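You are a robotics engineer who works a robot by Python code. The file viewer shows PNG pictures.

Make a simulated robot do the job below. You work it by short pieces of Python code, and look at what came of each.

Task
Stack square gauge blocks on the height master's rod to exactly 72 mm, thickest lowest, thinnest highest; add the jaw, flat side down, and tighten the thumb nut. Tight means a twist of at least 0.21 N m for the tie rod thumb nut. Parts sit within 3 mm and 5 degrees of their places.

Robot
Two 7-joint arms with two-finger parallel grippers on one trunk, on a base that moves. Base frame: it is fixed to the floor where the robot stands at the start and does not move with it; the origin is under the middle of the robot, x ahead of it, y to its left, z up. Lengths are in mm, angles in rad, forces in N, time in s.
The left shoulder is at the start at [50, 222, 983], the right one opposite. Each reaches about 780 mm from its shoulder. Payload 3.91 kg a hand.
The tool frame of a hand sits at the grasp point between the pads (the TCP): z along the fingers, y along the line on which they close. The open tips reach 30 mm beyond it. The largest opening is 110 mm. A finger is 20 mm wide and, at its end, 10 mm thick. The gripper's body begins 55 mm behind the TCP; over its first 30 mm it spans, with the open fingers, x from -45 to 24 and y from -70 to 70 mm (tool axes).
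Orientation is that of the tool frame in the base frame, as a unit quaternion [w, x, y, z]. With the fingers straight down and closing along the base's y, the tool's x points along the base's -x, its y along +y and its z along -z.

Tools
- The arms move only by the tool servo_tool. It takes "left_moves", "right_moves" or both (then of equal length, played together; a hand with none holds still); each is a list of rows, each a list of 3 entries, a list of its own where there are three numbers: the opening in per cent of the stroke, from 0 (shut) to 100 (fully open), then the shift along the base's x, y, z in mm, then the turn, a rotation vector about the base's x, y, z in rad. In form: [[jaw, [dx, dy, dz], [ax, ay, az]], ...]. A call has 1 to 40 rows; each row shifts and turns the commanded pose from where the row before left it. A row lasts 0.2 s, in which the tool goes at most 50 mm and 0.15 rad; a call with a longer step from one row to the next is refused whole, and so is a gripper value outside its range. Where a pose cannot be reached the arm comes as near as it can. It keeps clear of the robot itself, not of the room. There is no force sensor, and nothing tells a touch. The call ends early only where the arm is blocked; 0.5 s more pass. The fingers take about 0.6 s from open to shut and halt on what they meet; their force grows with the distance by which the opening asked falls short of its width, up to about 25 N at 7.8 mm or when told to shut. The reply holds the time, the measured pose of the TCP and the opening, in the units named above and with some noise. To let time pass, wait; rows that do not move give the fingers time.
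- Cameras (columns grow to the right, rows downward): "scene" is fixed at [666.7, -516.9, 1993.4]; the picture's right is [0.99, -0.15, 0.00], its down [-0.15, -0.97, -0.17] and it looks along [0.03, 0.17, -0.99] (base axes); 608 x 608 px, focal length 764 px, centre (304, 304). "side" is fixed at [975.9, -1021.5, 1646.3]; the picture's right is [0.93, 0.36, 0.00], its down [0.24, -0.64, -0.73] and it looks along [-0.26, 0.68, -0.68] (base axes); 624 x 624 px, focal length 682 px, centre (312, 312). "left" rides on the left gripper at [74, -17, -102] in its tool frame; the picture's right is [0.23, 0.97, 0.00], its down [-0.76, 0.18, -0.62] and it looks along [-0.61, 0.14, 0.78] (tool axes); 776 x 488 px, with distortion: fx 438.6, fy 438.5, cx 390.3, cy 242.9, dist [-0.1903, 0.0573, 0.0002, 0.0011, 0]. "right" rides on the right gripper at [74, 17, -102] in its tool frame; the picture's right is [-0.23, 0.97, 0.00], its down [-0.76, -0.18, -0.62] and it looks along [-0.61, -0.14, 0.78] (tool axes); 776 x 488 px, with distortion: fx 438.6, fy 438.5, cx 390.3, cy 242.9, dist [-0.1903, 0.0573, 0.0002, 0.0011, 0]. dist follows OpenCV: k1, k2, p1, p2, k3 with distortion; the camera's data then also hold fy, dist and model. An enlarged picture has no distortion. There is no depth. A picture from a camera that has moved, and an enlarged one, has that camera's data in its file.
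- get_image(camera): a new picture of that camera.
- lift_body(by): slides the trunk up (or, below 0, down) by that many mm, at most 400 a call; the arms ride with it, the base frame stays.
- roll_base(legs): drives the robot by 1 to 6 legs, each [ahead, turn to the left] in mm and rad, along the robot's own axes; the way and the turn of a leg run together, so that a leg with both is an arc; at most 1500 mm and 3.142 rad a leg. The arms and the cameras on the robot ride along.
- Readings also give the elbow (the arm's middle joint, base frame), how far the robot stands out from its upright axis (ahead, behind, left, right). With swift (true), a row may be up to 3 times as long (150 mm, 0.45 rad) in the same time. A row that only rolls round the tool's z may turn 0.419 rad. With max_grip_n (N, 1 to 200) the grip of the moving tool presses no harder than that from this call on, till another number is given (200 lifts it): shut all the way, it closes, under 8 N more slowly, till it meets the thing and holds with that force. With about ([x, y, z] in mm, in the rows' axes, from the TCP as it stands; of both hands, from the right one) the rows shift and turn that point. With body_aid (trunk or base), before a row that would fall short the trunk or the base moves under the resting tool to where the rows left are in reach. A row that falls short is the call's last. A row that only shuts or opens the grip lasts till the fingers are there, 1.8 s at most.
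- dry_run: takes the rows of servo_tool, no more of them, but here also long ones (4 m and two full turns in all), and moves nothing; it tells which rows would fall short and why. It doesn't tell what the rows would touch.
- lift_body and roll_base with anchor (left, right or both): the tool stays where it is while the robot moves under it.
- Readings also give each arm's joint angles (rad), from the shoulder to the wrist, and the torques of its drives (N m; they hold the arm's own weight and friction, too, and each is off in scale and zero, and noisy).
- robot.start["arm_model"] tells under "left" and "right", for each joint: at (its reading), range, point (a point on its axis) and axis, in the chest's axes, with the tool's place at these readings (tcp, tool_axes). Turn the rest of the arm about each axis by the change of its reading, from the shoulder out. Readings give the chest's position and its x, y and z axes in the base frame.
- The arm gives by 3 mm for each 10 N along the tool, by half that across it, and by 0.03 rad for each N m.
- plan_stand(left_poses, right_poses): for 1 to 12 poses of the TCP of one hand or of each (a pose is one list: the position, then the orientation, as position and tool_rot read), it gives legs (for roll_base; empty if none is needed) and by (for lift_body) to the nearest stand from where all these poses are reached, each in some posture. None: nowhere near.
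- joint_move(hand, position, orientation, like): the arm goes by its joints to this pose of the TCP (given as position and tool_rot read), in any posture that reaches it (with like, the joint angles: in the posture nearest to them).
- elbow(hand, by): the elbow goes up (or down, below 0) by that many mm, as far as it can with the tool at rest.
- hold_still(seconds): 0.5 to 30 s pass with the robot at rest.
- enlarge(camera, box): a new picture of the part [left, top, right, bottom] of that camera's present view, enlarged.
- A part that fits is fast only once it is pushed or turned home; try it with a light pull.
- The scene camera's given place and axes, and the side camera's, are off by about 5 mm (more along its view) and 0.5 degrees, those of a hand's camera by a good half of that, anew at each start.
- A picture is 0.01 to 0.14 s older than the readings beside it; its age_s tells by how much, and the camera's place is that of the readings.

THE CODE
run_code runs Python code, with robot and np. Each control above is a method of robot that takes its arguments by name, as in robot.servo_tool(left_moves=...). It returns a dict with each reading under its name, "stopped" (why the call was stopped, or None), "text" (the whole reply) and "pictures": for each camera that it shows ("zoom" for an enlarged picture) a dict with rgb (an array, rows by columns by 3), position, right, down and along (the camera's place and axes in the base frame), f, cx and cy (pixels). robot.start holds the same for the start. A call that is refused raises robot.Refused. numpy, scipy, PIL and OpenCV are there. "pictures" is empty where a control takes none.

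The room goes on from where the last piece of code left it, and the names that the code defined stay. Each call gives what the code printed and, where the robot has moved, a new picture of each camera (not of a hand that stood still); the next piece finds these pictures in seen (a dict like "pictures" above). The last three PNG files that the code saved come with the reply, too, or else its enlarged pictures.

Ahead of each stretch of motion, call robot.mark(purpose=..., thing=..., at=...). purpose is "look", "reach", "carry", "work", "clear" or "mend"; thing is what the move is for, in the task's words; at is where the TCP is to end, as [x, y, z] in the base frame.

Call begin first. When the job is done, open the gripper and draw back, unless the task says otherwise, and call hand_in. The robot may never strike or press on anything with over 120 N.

Request:
begin()

```text
The code runs in /workdir/runs/start0.
clock: 0.0
left_position: [336.6, 59.5, 1120.3]
left_tool_rot: [0.0, -0.001, 1.0, 0.0]
left_width: 110.1
left_joint angles: [2.295, 0.346, -1.388, 1.457, -0.878, 2.011, -1.803]
left_joint torques: [8.15, 0.49, 3.32, -3.94, 0.03, 0.01, -0.02]
left_elbow: [265.2, 304.2, 1174.4]
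right_position: [366.1, -314.4, 1108.7]
right_tool_rot: [0.0, 0.0, 1.0, 0.0]
right_width: 109.8
right_joint angles: [-0.202, 2.402, 0.642, 1.504, -0.742, 1.857, -2.716]
right_joint torques: [6.85, 5.98, 3.21, -3.95, -0.09, 0.01, 0.16]
right_elbow: [112.5, -415.8, 1201.8]
trunk travel left (down, up): [-225.0, 257.0]
robot x, y, heading: [-2.0, 2.5, 0.001]
stands out: [410.0, 293.0, 370.0, 487.0]
chest position: [-0.4, -0.5, 982.6]
chest axes: [[1.0, 0.0, 0.0], [0.0, 1.0, 0.0], [0.0, 0.0, 1.0]]
at 0 s; pictures: scene, right, left, side
```

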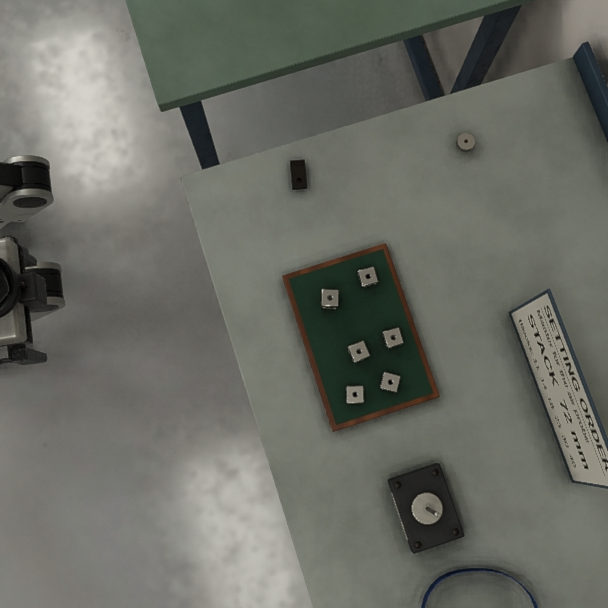

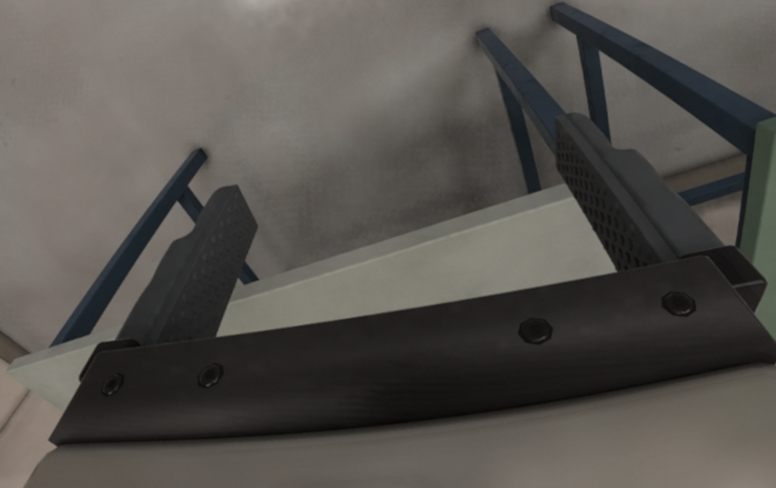

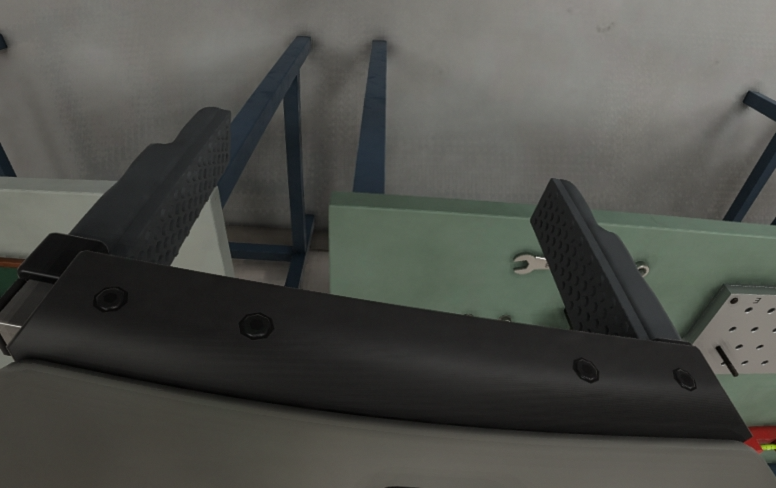

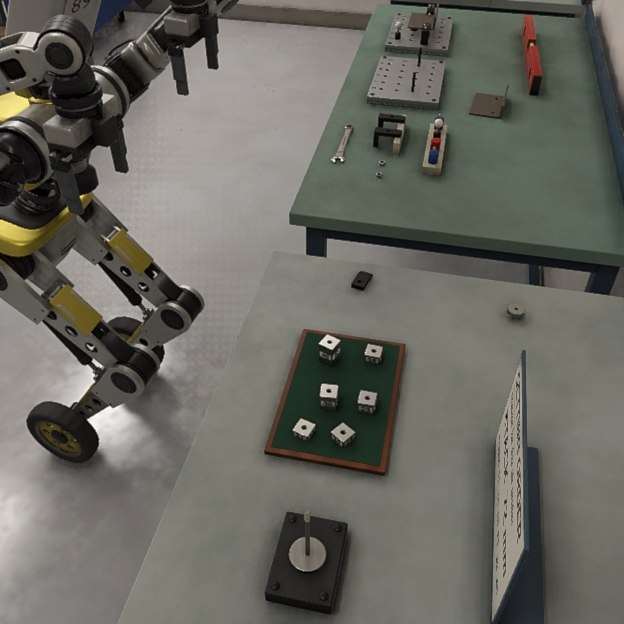

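```python
import json
print(robot.start.keys())
print(robot.start['text'])
print(robot.start['arm_model'])
from PIL import Image
def save(p,name):
    Image.fromarray(p['rgb']).save(name)
r=robot.enlarge(camera='scene',box=[490,280,608,500]); save(r['pictures']['zoom'],'a.png')
r=robot.enlarge(camera='side',box=[280,320,410,450]); save(r['pictures']['zoom'],'b.png')
r=robot.enlarge(camera='side',box=[250,495,370,615]); save(r['pictures']['zoom'],'c.png')
print({k:v for k,v in r['pictures']['zoom'].items() if k!='rgb'}, r['pictures']['zoom']['rgb'].shape)
print({k:v for k,v in robot.start['pictures']['scene'].items() if k!='rgb'})
```

```text
dict_keys(['stopped', 'text', 'clock', 'left_position', 'left_tool_rot', 'left_width', 'left_joint angles', 'left_joint torques', 'left_elbow', 'right_position', 'right_tool_rot', 'right_width', 'right_joint angles', 'right_joint torques', 'right_elbow', 'trunk travel left (down, up)', 'robot x, y, heading', 'stands out', 'chest position', 'chest axes', 'pictures', 'arm_model'])
clock: 0.0
left_position: [336.6, 59.5, 1120.3]
left_tool_rot: [0.0, -0.001, 1.0, 0.0]
left_width: 110.1
left_joint angles: [2.295, 0.346, -1.388, 1.457, -0.878, 2.011, -1.803]
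left_joint torques: [8.15, 0.49, 3.32, -3.94, 0.03, 0.01, -0.02]
left_elbow: [265.2, 304.2, 1174.4]
right_position: [366.1, -314.4, 1108.7]
right_tool_rot: [0.0, 0.0, 1.0, 0.0]
right_width: 109.8
right_joint angles: [-0.202, 2.402, 0.642, 1.504, -0.742, 1.857, -2.716]
right_joint torques: [6.85, 5.98, 3.21, -3.95, -0.09, 0.01, 0.16]
right_elbow: [112.5, -415.8, 1201.8]
trunk travel left (down, up): [-225.0, 257.0]
robot x, y, heading: [-2.0, 2.5, 0.001]
stands out: [410.0, 293.0, 370.0, 487.0]
chest position: [-0.4, -0.5, 982.6]
chest axes: [[1.0, 0.0, 0.0], [0.0, 1.0, 0.0], [0.0, 0.0, 1.0]]
{'left': {'at': [2.29458, 0.34575, -1.38806, 1.45648, -0.87738, 2.00992, -1.8031], 'range': [[-1.15192, 2.96706], [-0.40143, 2.56563], [-2.56563, 2.56563], [0.03491, 2.51327], [-2.86234, 2.86234], [-2.00713, 2.00713], [-3.00197, 3.00197]], 'point': [[50.0, 157.8, 0.0], [50.0, 222.2, 0.0], [112.9, 252.5, 55.6], [262.4, 304.6, 192.6], [295.3, 232.3, 243.4], [336.2, 59.9, 326.7], [336.2, 59.9, 271.7]], 'axis': [[0.0, -1.0, 0.0], [-0.6623, 0.0, 0.7493], [-0.7049, -0.339, -0.6231], [0.6974, -0.171, -0.696], [-0.2089, 0.8805, -0.4256], [0.973, 0.2308, -0.0002], [0.0, 0.0005, 1.0]], 'slides': [False, False, False, False, False, False, False], 'tcp': [336.2, 59.8, 136.7], 'tool_axes': [[-1.0, -0.0006, 0.0], [-0.0006, 1.0, -0.0005], [0.0, -0.0005, -1.0]]}, 'right': {'at': [-0.20246, 2.40175, 0.64211, 1.5043, -0.74246, 1.85668, -2.71556], 'range': [[-1.15192, 2.96706], [-0.40143, 2.56563], [-2.56563, 2.56563], [0.03491, 2.51327], [-2.86234, 2.86234], [-2.00713, 2.00713], [-3.00197, 3.00197]], 'point': [[50.0, -157.8, 0.0], [50.0, -222.2, 0.0], [63.3, -282.4, 64.6], [111.5, -414.0, 220.0], [193.8, -391.5, 260.1], [364.9, -313.9, 315.4], [364.9, -313.8, 260.4]], 'axis': [[0.0, -1.0, 0.0], [-0.9796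, 0.0, 0.2011], [0.1486, -0.6742, 0.7235], [-0.4781, 0.5915, 0.6493], [0.8736, 0.3966, 0.2821], [-0.4136, 0.9105, 0.0008], [-0.0003, 0.0007, -1.0]], 'slides': [False, False, False, False, False, False, False], 'tcp': [364.9, -313.7, 125.4], 'tool_axes': [[-1.0, -0.0004, 0.0003], [-0.0004, 1.0, 0.0007], [-0.0003, 0.0007, -1.0]]}}
{'position': array([  975.9, -1021.5,  1646.3]), 'right': array([0.9343, 0.3564, 0.    ]), 'down': array([ 0.244 , -0.6396, -0.729 ]), 'along': array([-0.2598,  0.6811, -0.6845]), 'f': 3545.1, 'cx': 322.4, 'cy': -951.6, 'age_s': 0.079} (624, 624, 3)
{'position': array([ 666.7, -516.9, 1993.4]), 'right': array([ 0.9885, -0.1511,  0.    ]), 'down': array([-0.1489, -0.9745, -0.1678]), 'along': array([ 0.0254,  0.1659, -0.9858]), 'f': 764.3, 'cx': 304.0, 'cy': 304.0, 'age_s': 0.058}
at 0 s; pictures: a.png, b.png, c.png
```

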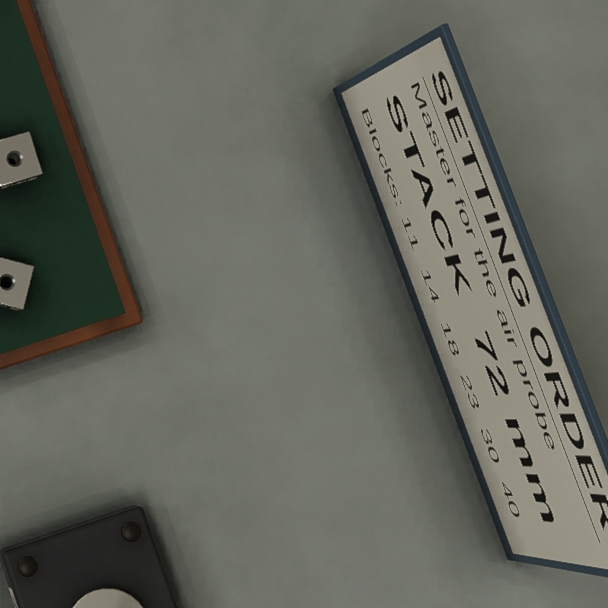

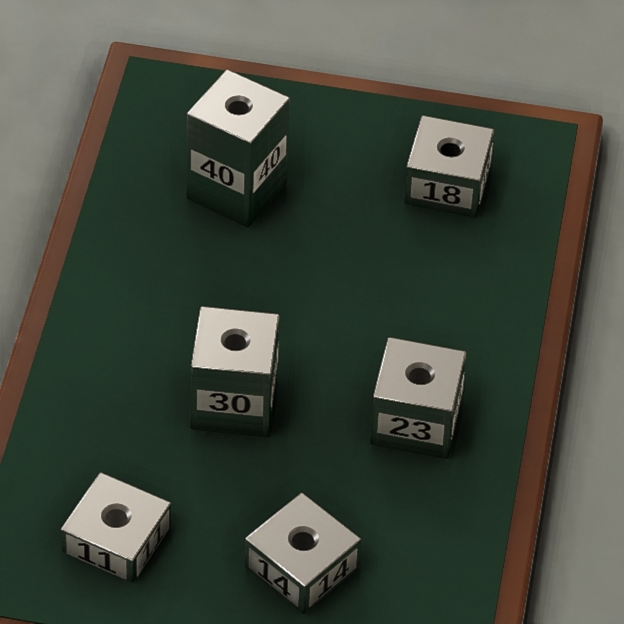

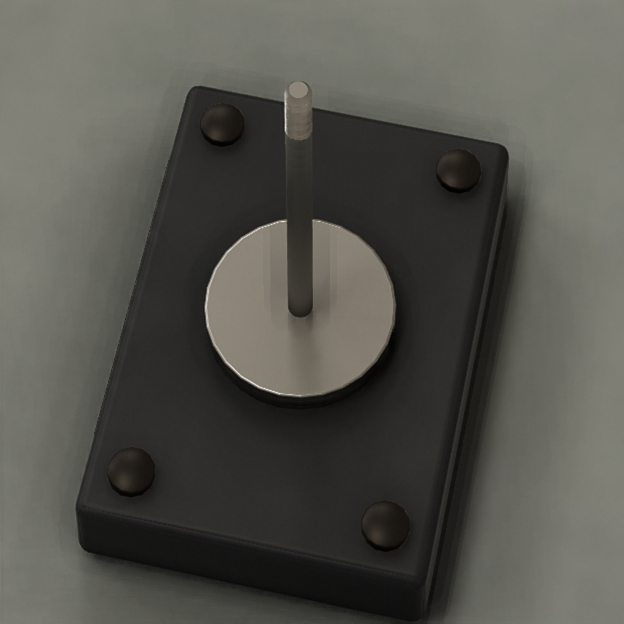

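```python
Z={}
def enl(cam,box,name):
    r=robot.enlarge(camera=cam,box=box); p=r['pictures']['zoom']; Z[name]=p; save(p,name+'.png'); return p
enl('side',[340,258,385,303],'s_jaw')
enl('side',[495,290,540,335],'s_nut')
enl('scene',[272,150,322,200],'t_jaw')
```

```text
at 0 s; pictures: s_jaw.png, s_nut.png, t_jaw.png
```

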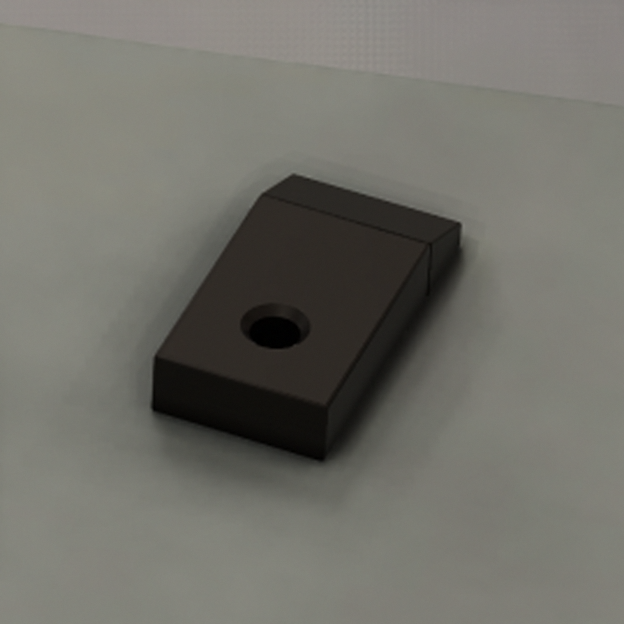

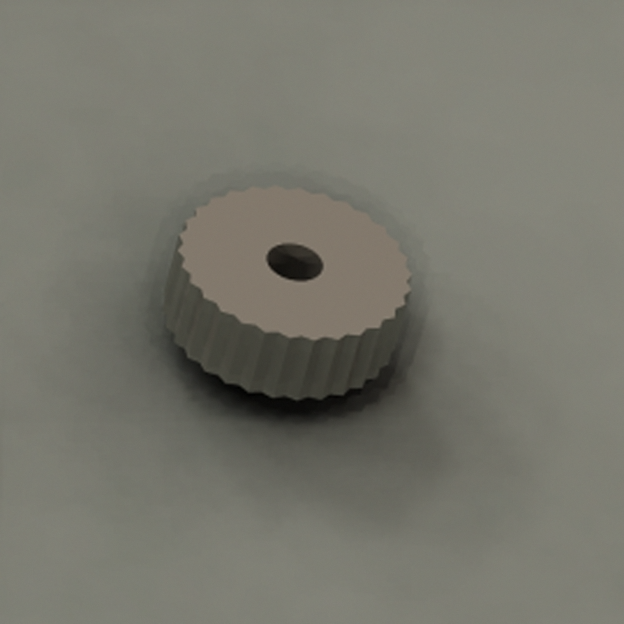

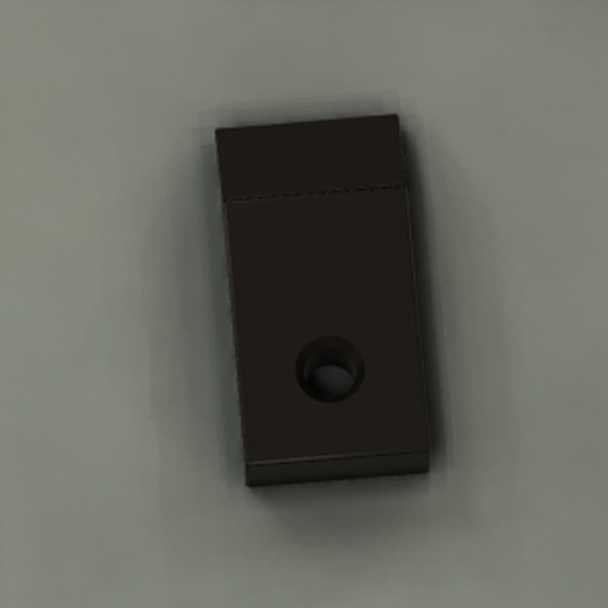

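```python
enl('scene',[441,116,491,166],'t_nut')
enl('scene',[305,250,405,350],'t_b1')
enl('scene',[380,460,480,560],'t_rod')
```

```text
at 0 s; pictures: t_nut.png, t_b1.png, t_rod.png
```

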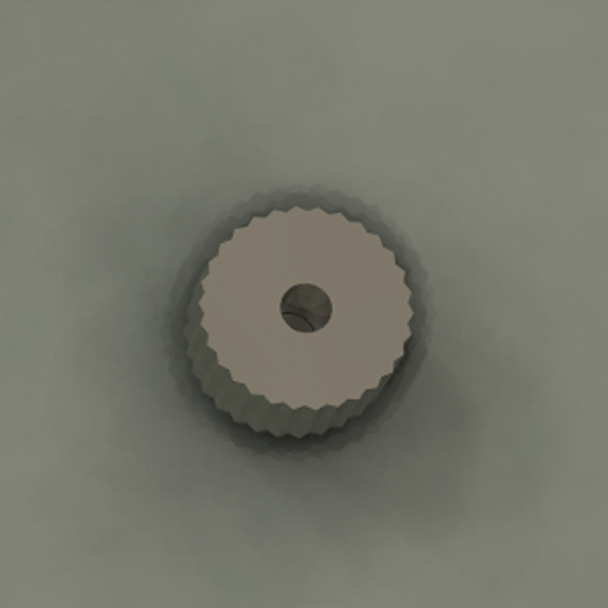

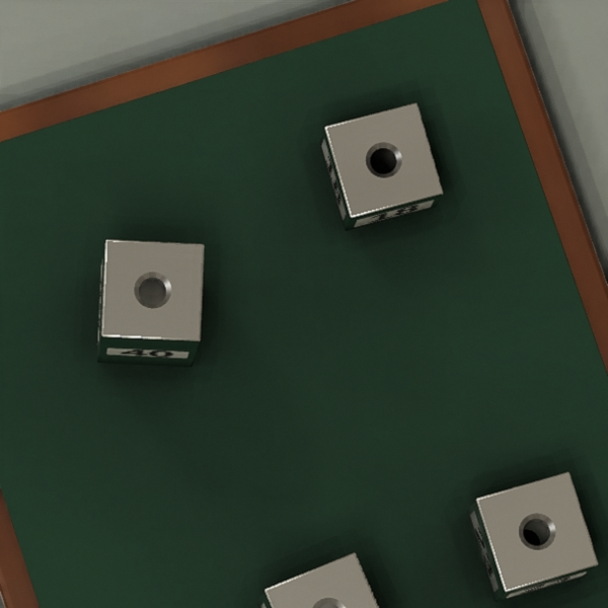

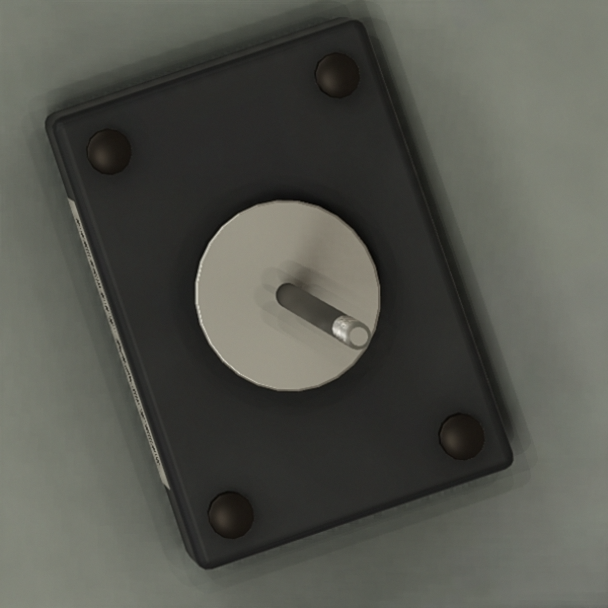

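```python
enl('scene',[330,325,430,425],'t_b2')
enl('side',[280,320,410,450],'s_b')
enl('side',[250,495,370,615],'s_rod')
def ray(p,u,v):
    d=p['along']+p['right']*(u-p['cx'])/p['f']+p['down']*(v-p['cy'])/p['f']
    return np.array(p['position'],float),d/np.linalg.norm(d)
def tri(*obs):
    A=np.zeros((3,3));b=np.zeros(3);rs=[]
    for p,u,v in obs:
        o,d=ray(p,u,v);M=np.eye(3)-np.outer(d,d);A+=M;b+=M@o;rs.append((o,M))
    x=np.linalg.solve(A,b)
    return x,[float(np.linalg.norm(M@(x-o))) for o,M in rs]
def onz(p,u,v,z):
    o,d=ray(p,u,v);return o+d*(z-o[2])/d[2]
def proj(p,X):
    d=np.array(X,float)-p['position'];z=d@p['along']
    return np.array([p['cx']+p['f']*(d@p['right'])/z,p['cy']+p['f']*(d@p['down'])/z])
np.set_printoptions(precision=2,suppress=True)
print('40',tri((Z['t_b1'],153,290),(Z['s_b'],238,105)))
print('18',tri((Z['t_b1'],384,160),(Z['s_b'],451,147)))
print('23',tri((Z['t_b1'],537,531),(Z['s_b'],420,374)))
print('rodtop',tri((Z['t_rod'],358,336),(Z['s_rod'],298,90)))
print('rodbase',tri((Z['t_rod'],288,295),(Z['s_rod'],300.5,308)))
print('nut',tri((Z['t_nut'],306,308),(Z['s_nut'],295,262)))
print('jaw',tri((Z['t_jaw'],330,369),(Z['s_jaw'],275,325)))
```

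```text
40 (array([ 736.89, -326.93,  893.13]), [2.909586821376529, 2.9095868213765796])
18 (array([ 800.5 , -299.11,  869.88]), [3.6297749822752574, 3.629774982274989])
23 (array([ 821.03, -396.35,  873.28]), [2.9559441844982777, 2.955944184498409])
rodtop (array([ 826.45, -646.87,  959.38]), [0.8728808058673987, 0.8728808058669626])
rodbase (array([ 826.65, -647.21,  863.35]), [0.9524780183280291, 0.9524780183277373])
nut (array([ 992.73, -105.  ,  853.35]), [5.901239009255148, 5.9012390092553115])
jaw (array([ 722.09, -128.35,  851.63]), [4.3574475109832305, 4.357447510983172])
at 0 s; pictures: t_b2.png, s_b.png, s_rod.png
```

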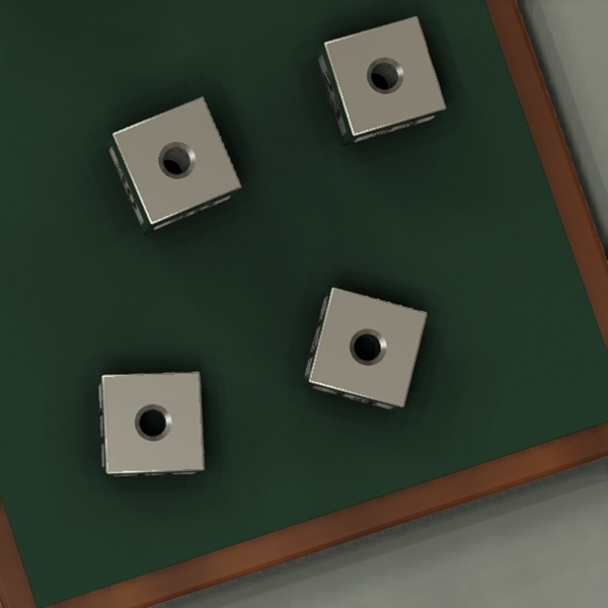

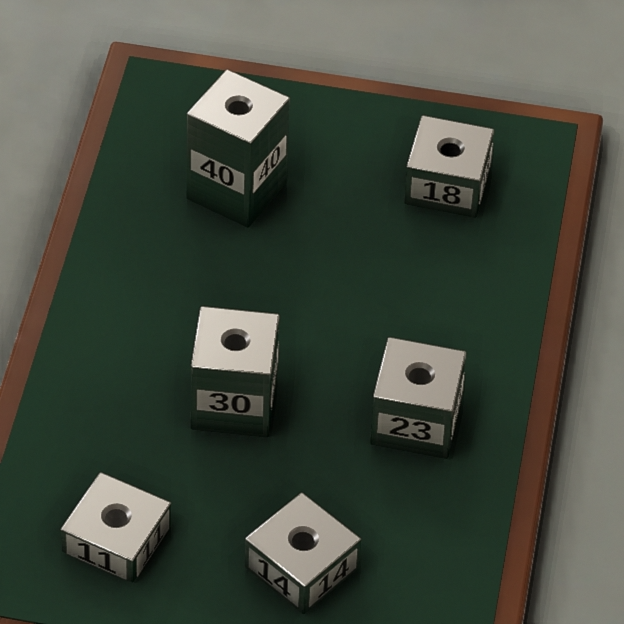

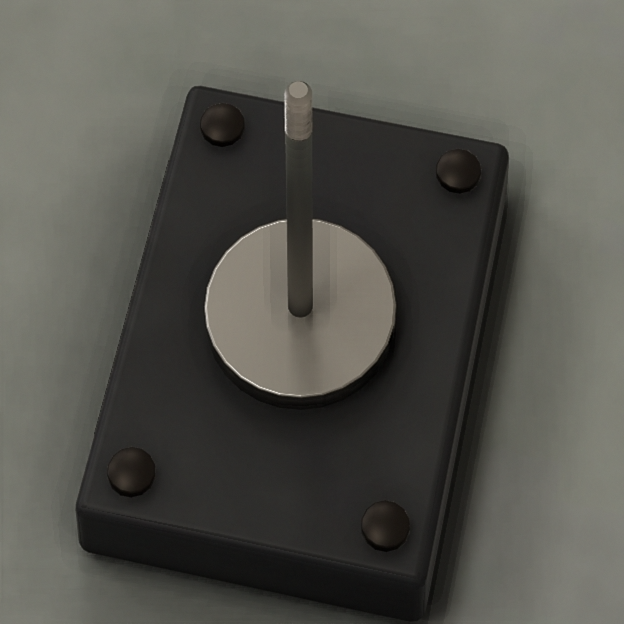

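```python
S=robot.start['pictures']
for nm,uv in [('corner',(183,177)),('edge',(313,607)),('far',(573,58))]:
    print(nm,onz(S['scene'],*uv,840))
print('green',onz(S['scene'],160,107,840),onz(S['scene'],126,0,840),onz(S['scene'],520,0,840))
enl('side',[0,0,280,280],'s_robot')
enl('side',[0,200,320,520],'s_legs')
enl('scene',[0,130,260,390],'t_robot')
```

```text
corner [538.64 -93.37 840.  ]
edge [ 642.6  -760.45  840.  ]
far [1188.12   10.88  840.  ]
green [516.84  28.32 840.  ] [483.99 221.9  840.  ] [1123.5   124.15  840.  ]
at 0 s; pictures: s_robot.png, s_legs.png, t_robot.png
```

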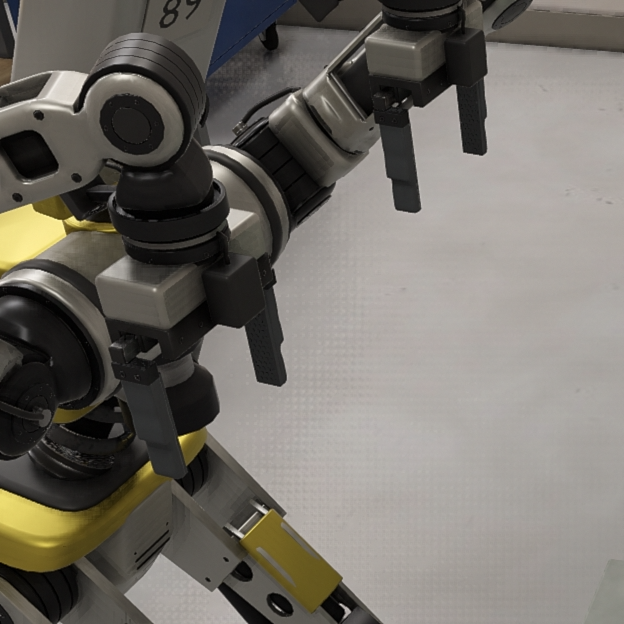

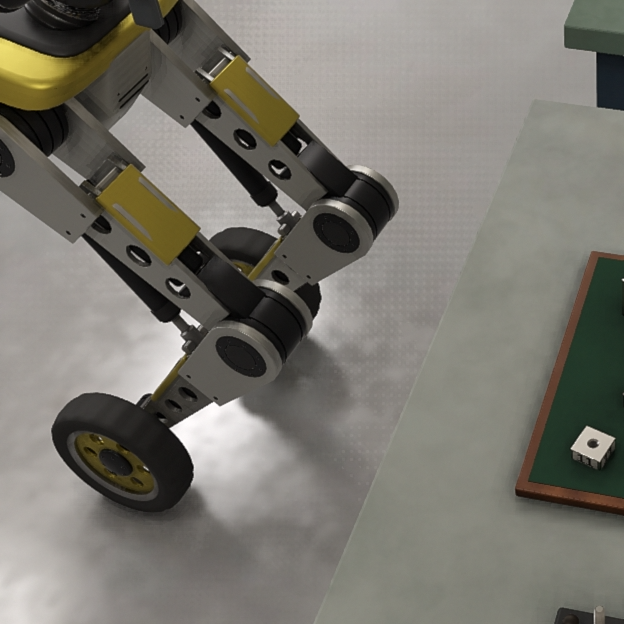

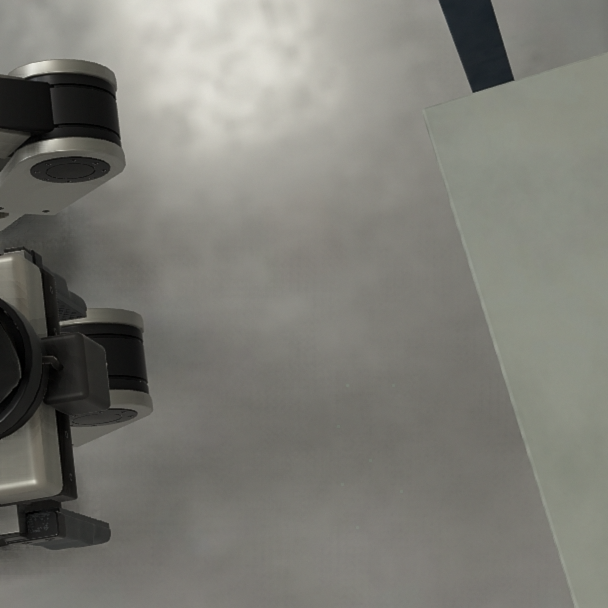

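```python
from scipy.spatial.transform import Rotation as Rot
from scipy.optimize import least_squares
def Rdown(yaw):  # yaw 0: tool x along -x, y along +y
    return Rot.from_euler('z',yaw).as_matrix()@np.diag([-1.,1,-1])
def quat(R):
    q=Rot.from_matrix(R).as_quat(); return [float(q[3]),float(q[0]),float(q[1]),float(q[2])]
def Rq(q): return Rot.from_quat([q[1],q[2],q[3],q[0]]).as_matrix()
poses=[[737,-327,905]+quat(Rdown(0)),[800,-299,885]+quat(Rdown(0)),[807,-460,885]+quat(Rdown(0)),[826,-647,1030]+quat(Rdown(0)),[826,-647,920]+quat(Rdown(0)),[722,-128,875]+quat(Rdown(0)),[993,-105,875]+quat(Rdown(0))]
for kw in ['left_poses','right_poses']:
    try:
        r=robot.plan_stand(**{kw:poses}); print(kw,r['text'])
    except Exception as e: print(kw,e)
# robot body features from the side camera
def ony(p,u,v,y):
    o,d=ray(p,u,v);return o+d*(y-o[1])/d[1]
print('knee',tri((Z['t_robot'],105,413),(Z['s_legs'],240,355)),tri((Z['t_robot'],70,170),(Z['s_legs'],336,230)))
print('chest thing',ony(Z['s_robot'],218,405,0))
print('yellow front',ony(Z['s_robot'],205,435,80),ony(Z['s_robot'],60,560,-110))
# table legs from hand cameras
print(S['right']['position'],S['right']['along'],S['right'].keys())
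import cv2
def rayd(p,u,v):
    if 'dist' in p and p['dist'] is not None:
        K=np.array([[p['f'],0,p['cx']],[0,p.get('fy',p['f']),p['cy']],[0,0,1]])
        x,y=cv2.undistortPointsIter(np.array([[[u,v]]],float),K,np.array(p['dist'],float),None,None,(3,100,1e-10))[0,0]
    else: x,y=(u-p['cx'])/p['f'],(v-p['cy'])/p['f']
    d=p['along']+p['right']*x+p['down']*y
    return np.array(p['position'],float),d/np.linalg.norm(d)
ray=rayd
print('feet',onz(S['right'],200,152,0),onz(S['right'],484,33,0),onz(S['right'],558,8,0),onz(S['left'],303,39,0),onz(S['left'],379,42,0))
```

```text
left_poses legs: [[0.0, -0.876], [585.8, 0.0], [0.0, 0.353]]
by: 200.0
right_poses legs: [[0.0, -0.785], [424.3, 0.0], [0.0, 1.833]]
by: 100.0
knee (array([ 164.03, -171.08,  396.6 ]), [0.5336139899237733, 0.5336139899238034]) (array([159.47,  64.25, 398.17]), [5.702223124161289, 5.7022231241614065])
chest thing [ 89.46   0.   840.73]
yellow front [ -7.33  80.   734.01] [ -64.32 -110.    687.52]
[ 291.9 -298.5 1211.9] [ 0.61 -0.14 -0.78] dict_keys(['position', 'right', 'down', 'along', 'f', 'cx', 'cy', 'fy', 'dist', 'model', 'age_s', 'rgb'])
feet [  740.46 -1020.56     0.  ] [ 596.77 -113.46    0.  ] [566.9   89.98   0.  ] [ 582.38 -128.01    0.  ] [547.64  74.73   0.  ]
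at 0 s; pictures: scene, side
```

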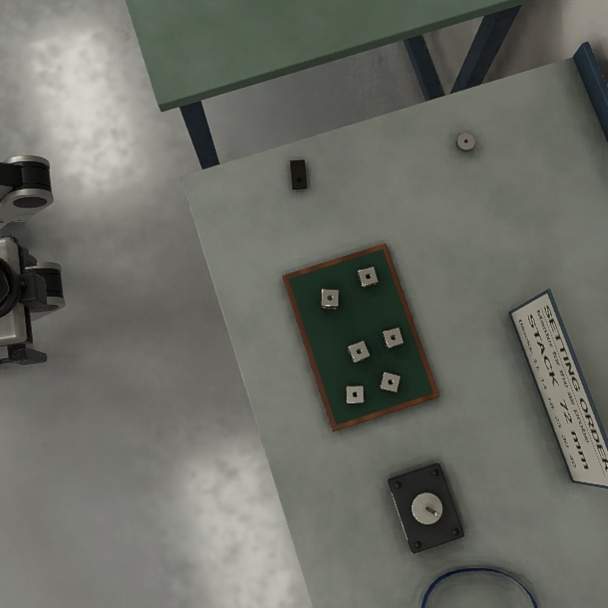

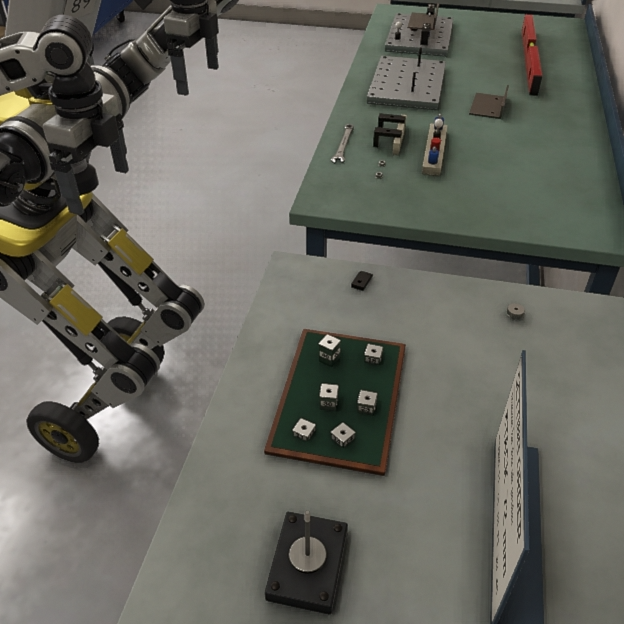

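```python
AM=robot.start['arm_model']['left']
q0=np.array(AM['at']);RNG=np.array(AM['range']);PT=np.array(AM['point']);AX=np.array(AM['axis']);AX/=np.linalg.norm(AX,axis=1)[:,None]
def fk(q,elb=False):
    R=np.eye(3);t=np.zeros(3);E=None
    for i in range(7):
        if i==3:E=R@PT[3]+t
        Ri=Rot.from_rotvec(AX[i]*(q[i]-q0[i])).as_matrix()
        ti=PT[i]-Ri@PT[i]
        t=R@ti+t;R=R@Ri
    p=R@np.array(AM['tcp'])+t;Rt=R@np.array(AM['tool_axes']).T
    return (p,Rt,E) if elb else (p,Rt)
def ik(p,R,qi,w=0.02):
    mid=RNG.mean(1);half=(RNG[:,1]-RNG[:,0])/2
    def f(q):
        a,B=fk(q)
        return np.r_[(a-p)/10,Rot.from_matrix(B@R.T).as_rotvec()*20,w*(q-qi),0.1*((q-mid)/half)[:6]**4]
    s=least_squares(f,np.clip(qi,RNG[:,0]+1e-3,RNG[:,1]-1e-3),bounds=(RNG[:,0],RNG[:,1]))
    a,B,E=fk(s.x,True)
    return s.x,np.linalg.norm(a-p),np.linalg.norm(Rot.from_matrix(B@R.T).as_rotvec()),E
D=np.pi/180
keys=[('40',[737,-327,905],-10.7),('rodhi',[826,-647,1030],8.8),('rodlo',[826,-647,920],8.8),('18',[800,-299,885],6.3),('14',[807,-460,885],-22.7),('jaw',[722,-128,875],-94.3),('rodj',[826,-647,1000],-81.2),('nut',[993,-105,875],0),('rodn',[826,-647,1000],8.8)]
def test(bx,by,h,dz):
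    Rb=Rot.from_euler('z',h).as_matrix();c=np.array([bx,by,982.6+dz]);q=q0.copy()
    d=np.array([bx-539,by+93]);print('stand',bx,by,h,dz,'u,v',d@[.988,.154],d@[-.154,.988])
    for n,p,y in keys:
        q,e,a,E=ik(Rb.T@(np.array(p)-c),Rb.T@Rdown(y*D),q)
        print(' ',n,q,round(e,1),round(a,3),'elbow',Rb@E+c)
test(375,-450,-0.523,200)
test(390,-480,-0.45,100)
test(390,-480,-0.45,0)
```

```text
stand 375 -450 -0.523 200 u,v -217.01000000000002 -327.46
  40 [ 1.15  1.48 -1.56  2.47 -1.92  1.35 -1.78] 0.0 0.0 elbow [ 712.65  -47.86 1164.26]
  rodhi [ 1.79  0.32 -1.76  1.41 -1.35  1.48 -1.4 ] 0.0 0.0 elbow [ 811.56 -359.48 1240.89]
  rodlo [ 1.54  0.31 -1.76  1.39 -1.57  1.37 -1.38] 0.0 0.0 elbow [ 815.77 -364.55 1168.56]
  18 [ 1.07  1.52 -1.49  2.24 -1.86  1.27 -1.74] 0.0 0.0 elbow [ 705.43  -42.21 1166.79]
  14 [ 1.33  0.94 -1.66  2.01 -1.83  1.38 -1.91] 0.0 0.0 elbow [ 804.5  -177.66 1134.89]
  jaw [-0.37  2.3  -1.03  2.31 -2.48  0.08 -3.  ] 0.0 0.0 elbow [ 711.44 -119.12 1353.3 ]
  rodj [-1.15  2.57  1.09  1.78 -1.29  1.05 -2.95] 54.2 0.226 elbow [ 811.34 -275.21 1279.56]
  nut [-0.98  1.91  0.21  1.17 -1.    0.95 -3.  ] 0.0 0.0 elbow [ 751.92  -87.98 1222.79]
  rodn [-1.15  2.57  1.09  1.78 -1.29  1.05 -1.38] 54.2 0.225 elbow [ 811.34 -275.21 1279.57]
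stand 390 -480 -0.45 100 u,v -206.81 -359.41
  40 [ 1.59  1.54 -1.53  2.51 -1.49  1.61 -1.9 ] 6.3 0.03 elbow [ 686.7   -46.79 1084.04]
  rodhi [ 2.06  0.27 -1.82  1.4  -1.09  1.56 -1.47] 0.0 0.0 elbow [ 792.55 -360.35 1214.88]
  rodlo [ 1.81  0.3  -1.81  1.51 -1.33  1.42 -1.38] 0.0 0.0 elbow [ 816.79 -360.94 1147.34]
  18 [ 1.39  1.59 -1.42  2.33 -1.59  1.54 -1.84] 0.0 0.0 elbow [ 673.96  -39.46 1083.02]
  14 [ 1.68  0.96 -1.73  2.13 -1.55  1.48 -1.92] 0.0 0.0 elbow [ 800.02 -172.58 1100.56]
  jaw [-0.19  2.57 -1.21  2.33 -2.86 -0.23 -2.74] 26.1 0.081 elbow [ 655.22 -163.93 1316.61]
  rodj [-1.15  2.57  1.38  1.76 -1.23  1.34 -2.96] 44.7 0.208 elbow [ 810.58 -274.75 1185.01]
  nut [-0.6   1.92  0.12  1.23 -1.1   1.22 -2.99] 0.0 0.0 elbow [ 720.2   -82.59 1156.5 ]
  rodn [-1.15  2.57  1.38  1.76 -1.23  1.34 -1.39] 44.7 0.208 elbow [ 810.58 -274.75 1185.01]
stand 390 -480 -0.45 0 u,v -206.81 -359.41
  40 [ 2.11  1.47 -1.59  2.45 -1.13  1.85 -1.84] 0.0 0.0 elbow [ 697.5   -54.9  1007.19]
  rodhi [ 2.27  0.17 -1.89  1.16 -0.88  1.7  -1.62] 0.0 0.0 elbow [ 753.77 -372.26 1168.84]
  rodlo [ 2.06  0.27 -1.85  1.41 -1.08  1.52 -1.47] 0.0 0.0 elbow [ 792.25 -360.39 1115.44]
  18 [ 1.91  1.54 -1.54  2.27 -1.32  1.84 -1.81] 0.0 0.0 elbow [686.2  -46.7  993.12]
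  14 [ 2.05  0.93 -1.8   2.08 -1.25  1.57 -1.97] 0.0 0.0 elbow [ 786.57 -172.18 1067.81]
  jaw [ 1.19  1.75 -0.83  2.51 -1.23  2.01 -3.  ] 110.1 0.583 elbow [ 633.1   -22.37 1009.12]
  rodj [ 1.88  0.22 -1.32  1.25 -1.36  1.96 -3.  ] 0.0 0.0 elbow [ 802.72 -382.08 1077.81]
  nut [ 1.93  1.42 -1.71  1.18 -1.6   1.79 -2.93] 0.0 0.0 elbow [ 713.82  -66.28 1002.92]
  rodn [ 2.22  0.21 -1.87  1.25 -0.93  1.65 -1.57] 0.0 0.0 elbow [ 765.89 -366.8  1155.5 ]
at 0 s; pictures: none, as the robot has not moved
```

```python
keys=[('40',[737,-327,905],-10.7),('rodhi',[826,-647,1030],8.8),('rodlo',[826,-647,920],8.8),('18',[800,-299,885],6.3),('14',[807,-460,885],-22.7),('jaw',[722,-128,875],85.7),('rodj',[826,-647,1000],98.8),('nut',[993,-105,875],90),('rodn',[826,-647,1000],180)]
def stand(su,sv,h):
    s=np.array([539,-93])+su*np.array([.988,.154])+sv*np.array([-.154,.988])
    return s-Rot.from_euler('z',h).as_matrix()[:2,:2]@[50,222]
for su,sv,h,dz in [(-90,-200,-0.55,120),(-80,-220,-0.55,160),(-80,-220,-0.7,160),(-85,-200,-0.9,160)]:
    b=stand(su,sv,h);test(round(b[0]),round(b[1]),h,dz)
```

```text
stand 322 -468 -0.55 120 u,v -272.14599999999996 -337.082
  40 [ 1.37  1.61 -1.41  2.37 -1.59  1.54 -2.02] 0.0 0.0 elbow [ 642.92  -54.3  1104.46]
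  rodhi [ 1.97  0.36 -1.83  1.24 -1.19  1.59 -1.61] 0.0 0.0 elbow [ 752.71 -368.09 1207.6 ]
  rodlo [ 1.73  0.4  -1.8   1.33 -1.39  1.45 -1.55] 0.0 0.0 elbow [ 770.07 -365.69 1142.38]
  18 [ 1.31  1.6  -1.42  2.12 -1.62  1.48 -1.96] 0.0 0.0 elbow [ 646.12  -56.4  1102.82]
  14 [ 1.59  1.05 -1.68  1.95 -1.6   1.48 -2.09] 0.0 0.0 elbow [ 750.96 -178.24 1102.91]
  jaw [ 1.11  2.24 -1.51  2.2  -1.52  1.16 -1.14] 0.0 0.0 elbow [ 481.3   -16.18 1178.44]
  rodj [ 1.9   0.38 -1.82  1.28 -1.24  1.55 -0.01] 0.0 0.0 elbow [ 759.29 -366.21 1190.02]
  nut [ 1.49  1.33 -1.62  0.84 -1.5   1.46 -1.52] 0.0 0.0 elbow [ 705.89 -109.12 1094.36]
  rodn [ 1.92  0.38 -1.84  1.28 -1.23  1.54  1.4 ] 0.0 0.0 elbow [ 758.16 -366.53 1193.3 ]
stand 335 -486 -0.55 160 u,v -262.074 -356.868
  40 [ 1.2   1.69 -1.43  2.41 -1.71  1.39 -2.05] 0.0 0.0 elbow [ 637.99  -61.68 1150.76]
  rodhi [ 1.89  0.46 -1.8   1.42 -1.28  1.53 -1.52] 0.0 0.0 elbow [ 777.84 -362.44 1224.6 ]
  rodlo [ 1.64  0.47 -1.78  1.45 -1.49  1.4  -1.48] 0.0 0.0 elbow [ 788.82 -364.55 1156.39]
  18 [ 1.14  1.66 -1.41  2.15 -1.69  1.32 -1.97] 0.0 0.0 elbow [ 645.9   -66.14 1148.07]
  14 [ 1.42  1.11 -1.62  2.01 -1.71  1.43 -2.08] 0.0 0.0 elbow [ 754.39 -179.55 1118.48]
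  jaw [ 0.9   2.23 -1.58  2.17 -1.53  0.89 -1.17] 0.0 0.0 elbow [ 513.46  -43.48 1245.77]
  rodj [ 1.82  0.47 -1.79  1.44 -1.33  1.5   0.07] 0.0 0.0 elbow [ 782.44 -362.19 1206.7 ]
  nut [ 1.31  1.36 -1.55  0.85 -1.45  1.36 -1.55] 0.0 0.0 elbow [ 710.48 -118.67 1122.5 ]
  rodn [ 1.83  0.47 -1.81  1.44 -1.32  1.49  1.48] 0.0 0.0 elbow [ 781.86 -362.46 1209.08]
stand 313 -460 -0.7 160 u,v -279.806 -327.792
  40 [ 1.15  1.84 -1.42  2.41 -1.69  1.32 -2.03] 0.0 0.0 elbow [ 642.47  -64.69 1169.6 ]
  rodhi [ 1.89  0.61 -1.81  1.42 -1.31  1.56 -1.51] 0.0 0.0 elbow [ 780.25 -362.02 1218.09]
  rodlo [ 1.63  0.63 -1.77  1.45 -1.5   1.42 -1.48] 0.0 0.0 elbow [ 789.6  -363.93 1153.09]
  18 [ 1.06  1.81 -1.39  2.15 -1.65  1.24 -1.96] 0.0 0.0 elbow [ 651.76  -70.31 1170.04]
  14 [ 1.34  1.26 -1.54  2.01 -1.72  1.43 -2.08] 0.0 0.0 elbow [ 755.11 -179.36 1118.08]
  jaw [ 0.67  2.33 -1.61  2.17 -1.39  0.66 -1.21] 0.0 0.0 elbow [ 551.72  -69.68 1290.64]
  rodj [ 1.82  0.62 -1.8   1.44 -1.36  1.52  0.08] 0.0 0.0 elbow [ 784.24 -361.65 1201.2 ]
  nut [ 1.21  1.51 -1.51  0.86 -1.38  1.33 -1.55] 0.0 0.0 elbow [ 712.21 -118.78 1130.4 ]
  rodn [ 1.83  0.62 -1.81  1.44 -1.35  1.51  1.49] 0.0 0.0 elbow [ 783.99 -361.77 1202.35]
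stand 281 -403 -0.9 160 u,v -302.644 -266.548
  40 [ 1.15  1.95 -1.45  2.37 -1.67  1.27 -1.98] 0.0 0.0 elbow [ 658.    -63.43 1182.16]
  rodhi [ 1.88  0.74 -1.82  1.31 -1.34  1.59 -1.54] 0.0 0.0 elbow [ 770.79 -363.91 1208.81]
  rodlo [ 1.61  0.76 -1.75  1.34 -1.51  1.43 -1.52] 0.0 0.0 elbow [ 778.12 -364.94 1148.26]
  18 [ 1.04  1.93 -1.43  2.12 -1.61  1.17 -1.92] 0.0 0.0 elbow [ 665.51  -70.06 1188.18]
  14 [ 1.25  1.39 -1.44  1.94 -1.69  1.42 -2.08] 0.0 0.0 elbow [ 756.49 -179.68 1121.68]
  jaw [ 0.32  2.38 -1.63  2.19 -1.01  0.33 -1.38] 0.0 0.0 elbow [ 617.55 -116.52 1333.82]
  rodj [-1.03  2.52  0.8   1.33 -1.03  1.29 -0.06] 0.0 0.0 elbow [ 750.98 -376.96 1258.98]
  nut [-0.58  1.35  0.66  0.85 -1.76  1.5  -1.52] 0.0 0.0 elbow [ 705.35 -109.08 1088.42]
  rodn [-1.05  2.51  0.83  1.33 -1.06  1.31  1.37] 0.0 0.0 elbow [ 753.24 -375.33 1254.73]
at 0 s; pictures: none, as the robot has not moved
```

```python
enl('side',[45,125,145,225],'s_rf')
enl('side',[150,15,250,115],'s_lf')
enl('scene',[0,240,130,370],'t_rf')
for h,n in [('right','s_rf'),('left','s_lf'),('right','t_rf')]:
    p=np.array(robot.start[h+'_position']);R=Rq(robot.start[h+'_tool_rot'])
    print(n,[proj(Z[n],p+R@[x,y,30]) for y in(-65,-55,55,65) for x in(-10,10)])
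```

```text
s_rf [array([229.34, 546.1 ]), array([156.36, 528.33]), array([254.58, 522.85]), array([181.97, 505.32]), array([510.86, 286.77]), array([442.09, 271.62]), array([532.38, 266.95]), array([463.94, 251.99])]
s_lf [array([234.03, 483.37]), array([173.17, 472.44]), array([250.42, 468.98]), array([189.83, 458.16]), array([419.58, 320.45]), array([361.76, 310.83]), array([434.01, 307.78]), array([376.43, 298.26])]
t_rf [array([221.26, 543.92]), array([143.5 , 555.66]), array([217.54, 505.56]), array([139.92, 517.27]), array([177.59,  92.64]), array([101.46, 103.89]), array([174.04,  55.89]), array([98.04, 67.11])]
at 0 s; pictures: s_rf.png, s_lf.png, t_rf.png
```

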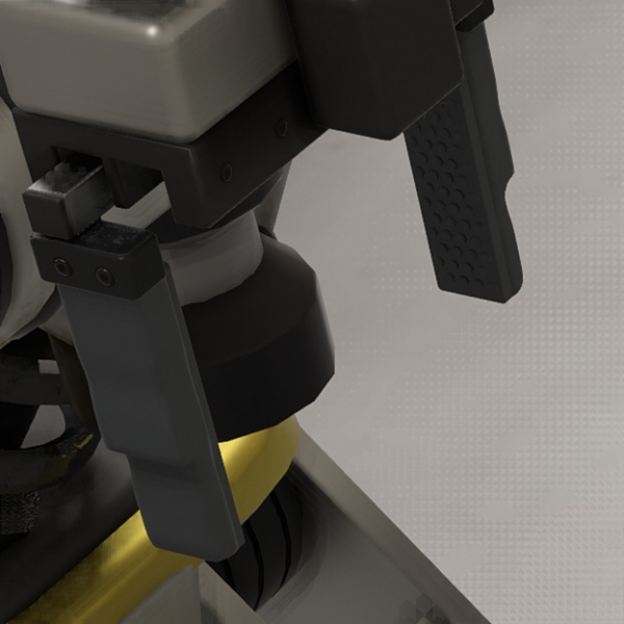

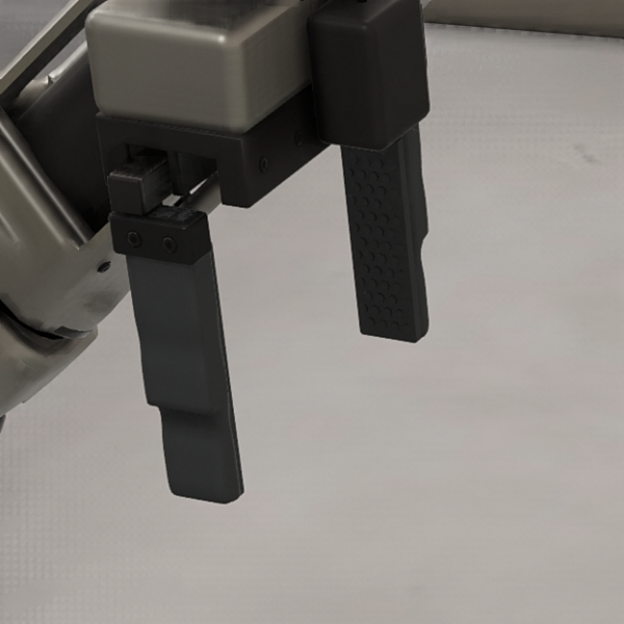

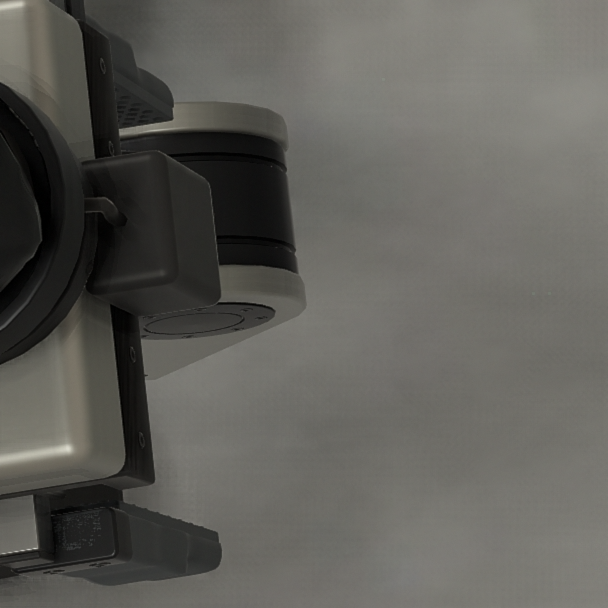

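```python
def corr(p,c):
    # c: 6-vector, shift and rotation in the camera's own axes
    A=np.array([p['right'],p['down'],p['along']],float).T
    U,_,Vt=np.linalg.svd(A);A=U@Vt
    B=A@Rot.from_rotvec(c[3:6]).as_matrix()
    q=dict(p);q['position']=np.array(p['position'],float)+A@c[:3];q['right'],q['down'],q['along']=B.T
    return q
def tip(r,h,x,y,z=30): return np.array(r[h+'_position'])+Rq(r[h+'_tool_rot'])@[x,y,z]
st=robot.start
known=[('s_rf',tip(st,'right',-9.5,55),504,303),('s_rf',tip(st,'right',9.5,55),439,289),('s_rf',tip(st,'right',-9.5,-55),243,541),
('s_lf',tip(st,'left',-9.5,55),415,342),('s_lf',tip(st,'left',9.5,55),360,333),('s_lf',tip(st,'left',-9.5,-55),243,491),
('t_rf',tip(st,'right',-9.5,55),173,111),('t_rf',tip(st,'right',-9.5,-55),219,533)]
obs={'40':[('t_b1',153,290),('s_b',238,105)],'18':[('t_b1',384,160),('s_b',451,147)],'23':[('t_b1',537,531),('s_b',420,374)],
'30':[('t_b2',177,160),('s_b',235,340)],'14':[('t_b2',368,347),('s_b',303,538)],'11':[('t_b2',153,423),('s_b',116,516)],
'rt':[('t_rod',358,336),('s_rod',298,90)],'rb':[('t_rod',288,295),('s_rod',300.5,308)],'nut':[('t_nut',306,308),('s_nut',295,262)],'jaw':[('t_jaw',330,369),('s_jaw',275,325)],
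'jawb':[('t_jaw',247,486),('s_jaw',153,408)],'jawc':[('t_jaw',429,471),('s_jaw',325,459)],'corner':[('t_robot',425,108),('s_legs',533,99)],
'k1':[('t_robot',105,413),('s_legs',240,355)]}
names=list(obs)
X0=np.array([tri(*[(Z[n],u,v) for n,u,v in obs[k]])[0] for k in names])
def res(x):
    C={'t':x[:6],'s':x[6:12]};X=dict(zip(names,x[12:].reshape(-1,3)));r=[]
    for c in C.values(): r+=list(c[:3]/[3,3,6])+list(c[3:]/0.006)
    for n,P,u,v in known: r+=list((proj(corr(Z[n],C[n[0]]),P)-[u,v])/4)
    for k in names:
        for n,u,v in obs[k]: r+=list((proj(corr(Z[n],C[n[0]]),X[k])-[u,v])/(1 if k not in('k1','jawb','jawc','jaw','nut') else 3))
    fl=np.array([X[k][2]-float(k) for k in['40','18','23','30','14','11']]);r+=list((fl-fl.mean())/0.2)
    r+=list((X['rt']-X['rb'])[:2]/0.2)
    r+=[(X['jawb'][2]-X['corner'][2])/1,(X['jawc'][2]-X['corner'][2])/1]
    return np.array(r)
s=least_squares(res,np.r_[np.zeros(12),X0.ravel()],x_scale=np.r_[[1,1,1,.001,.001,.001]*2,np.ones(X0.size)])
CT,CS=s.x[:6],s.x[6:12];P=dict(zip(names,s.x[12:].reshape(-1,3)))
print(s.cost,CT[:3],CT[3:]/D,CS[:3],CS[3:]/D)
for k in P:print(k,P[k])
print(s.fun[12:28])
def ang(a,b):d=b-a;return np.arctan2(d[1],d[0])/D,np.linalg.norm(d)
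for k,n,cs in [('40','t_b1',[(106,240),(204,244),(200,340),(102,335)]),('18','t_b1',[(326,127),(416,103),(443,194),(352,217)]),('14','t_b2',[(331,288),(427,312),(404,407),(309,381)]),('jaw','t_jaw',[(226,201),(407,186),(429,450),(247,463)])]:
    c=[onz(corr(Z[n],CT),u,v,P[k][2]) for u,v in cs];print(k,[np.round(ang(c[i],c[(i+1)%4]),1) for i in range(4)],np.mean(c,0))
c=[onz(corr(Z['t_rod'],CT),u,v,P['rb'][2]-4) for u,v in [(109,151),(337,75),(462,436),(231,515)]];print([np.round(ang(c[i],c[(i+1)%4]),1) for i in range(4)])
c=[onz(corr(Z['t_nut'],CT),u,v,P['nut'][2]) for u,v in [(198,304),(414,313),(280,308),(332,308)]];print(ang(c[0],c[1]),ang(c[2],c[3]))
```

```text
13.936945271628788 [  0.1   -0.81 -12.31] [0.16 0.24 0.48] [0.04 1.58 7.32] [ 0.39 -0.02  0.05]
40 [ 739.41 -327.21  903.23]
18 [ 802.72 -300.25  881.23]
23 [ 822.77 -397.84  886.17]
30 [ 768.67 -410.82  893.2 ]
14 [ 807.96 -461.38  877.26]
11 [ 753.72 -470.98  874.23]
rt [ 827.4  -647.49  972.81]
rb [ 827.42 -647.44  879.56]
nut [ 994.09 -108.8   866.91]
jaw [ 725.28 -128.5   861.92]
jawb [ 712.75 -139.19  852.72]
jawc [ 736.29 -140.95  852.79]
corner [543.59 -89.58 852.69]
k1 [ 171.31 -166.29  411.4 ]
[-0.24  0.61 -0.4   0.53  0.3   0.22  0.24 -0.48  0.22 -0.49  0.72 -0.73
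  0.08  1.9  -0.71 -1.64]
40 [array([-11.6,  23.7]), array([-102. ,   23.6]), array([167.9,  23.6]), array([78.2, 23.3])] [ 739.46 -327.12  903.23]
18 [array([ 6. , 23.2]), array([-83.9,  23.8]), array([-174.8,   23.3]), array([95.9, 23.5])] [ 802.74 -300.35  881.23]
14 [array([-23.3,  23.9]), array([-114. ,   23.7]), array([155.5,  23.7]), array([66.5, 23.2])] [ 807.94 -461.41  877.26]
jaw [array([-4.2, 23.4]), array([-94.7,  35.6]), array([175.1,  23.4]), array([85.3, 35.3])] [ 725.79 -122.61  861.92]
[array([ 8.7, 57.4]), array([-81.2,  87.1]), array([-171.2,   57.6]), array([98.7, 87.3])]
(np.float64(-11.65908096892076), np.float64(27.90180360157988)) (np.float64(-9.142691063470727), np.float64(6.721683873888891))
at 0 s; pictures: none, as the robot has not moved
```

```python
robot.mark(purpose='reach',thing='40 mm gauge block',at=[739,-327,915])
r=robot.lift_body(by=125); print(r['stopped'])
r=robot.roll_base(legs=[[0,-0.968],[568,0],[0,0.418]]); print(r['text'])
```

```text
None
clock: 9.2
left_position: [643.1, -594.6, 1244.1]
left_tool_rot: [0.0, 0.267, 0.964, 0.001]
left_width: 110.1
left_joint angles: [2.297, 0.344, -1.386, 1.449, -0.878, 2.016, -1.805]
left_joint torques: [8.45, 0.47, 3.59, -4.22, 0.03, 0.12, 0.0]
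left_elbow: [702.1, -347.6, 1300.4]
right_position: [473.9, -929.6, 1233.0]
right_tool_rot: [0.0, 0.267, 0.964, -0.001]
right_width: 109.8
right_joint angles: [-0.206, 2.405, 0.648, 1.494, -0.742, 1.864, -2.716]
right_joint torques: [7.34, 5.66, 3.13, -3.64, -0.09, -0.05, 0.16]
right_elbow: [208.6, -886.1, 1327.9]
trunk travel left (down, up): [-348.0, 135.0]
robot x, y, heading: [326.1, -474.5, -0.542]
stands out: [410.0, 293.0, 369.0, 487.0]
chest position: [323.6, -472.3, 1106.8]
chest axes: [[0.8568, -0.5157, 0.0], [0.5157, 0.8568, 0.0003], [-0.0001, -0.0002, 1.0]]
at 9 s; pictures: scene, right, left, side
```

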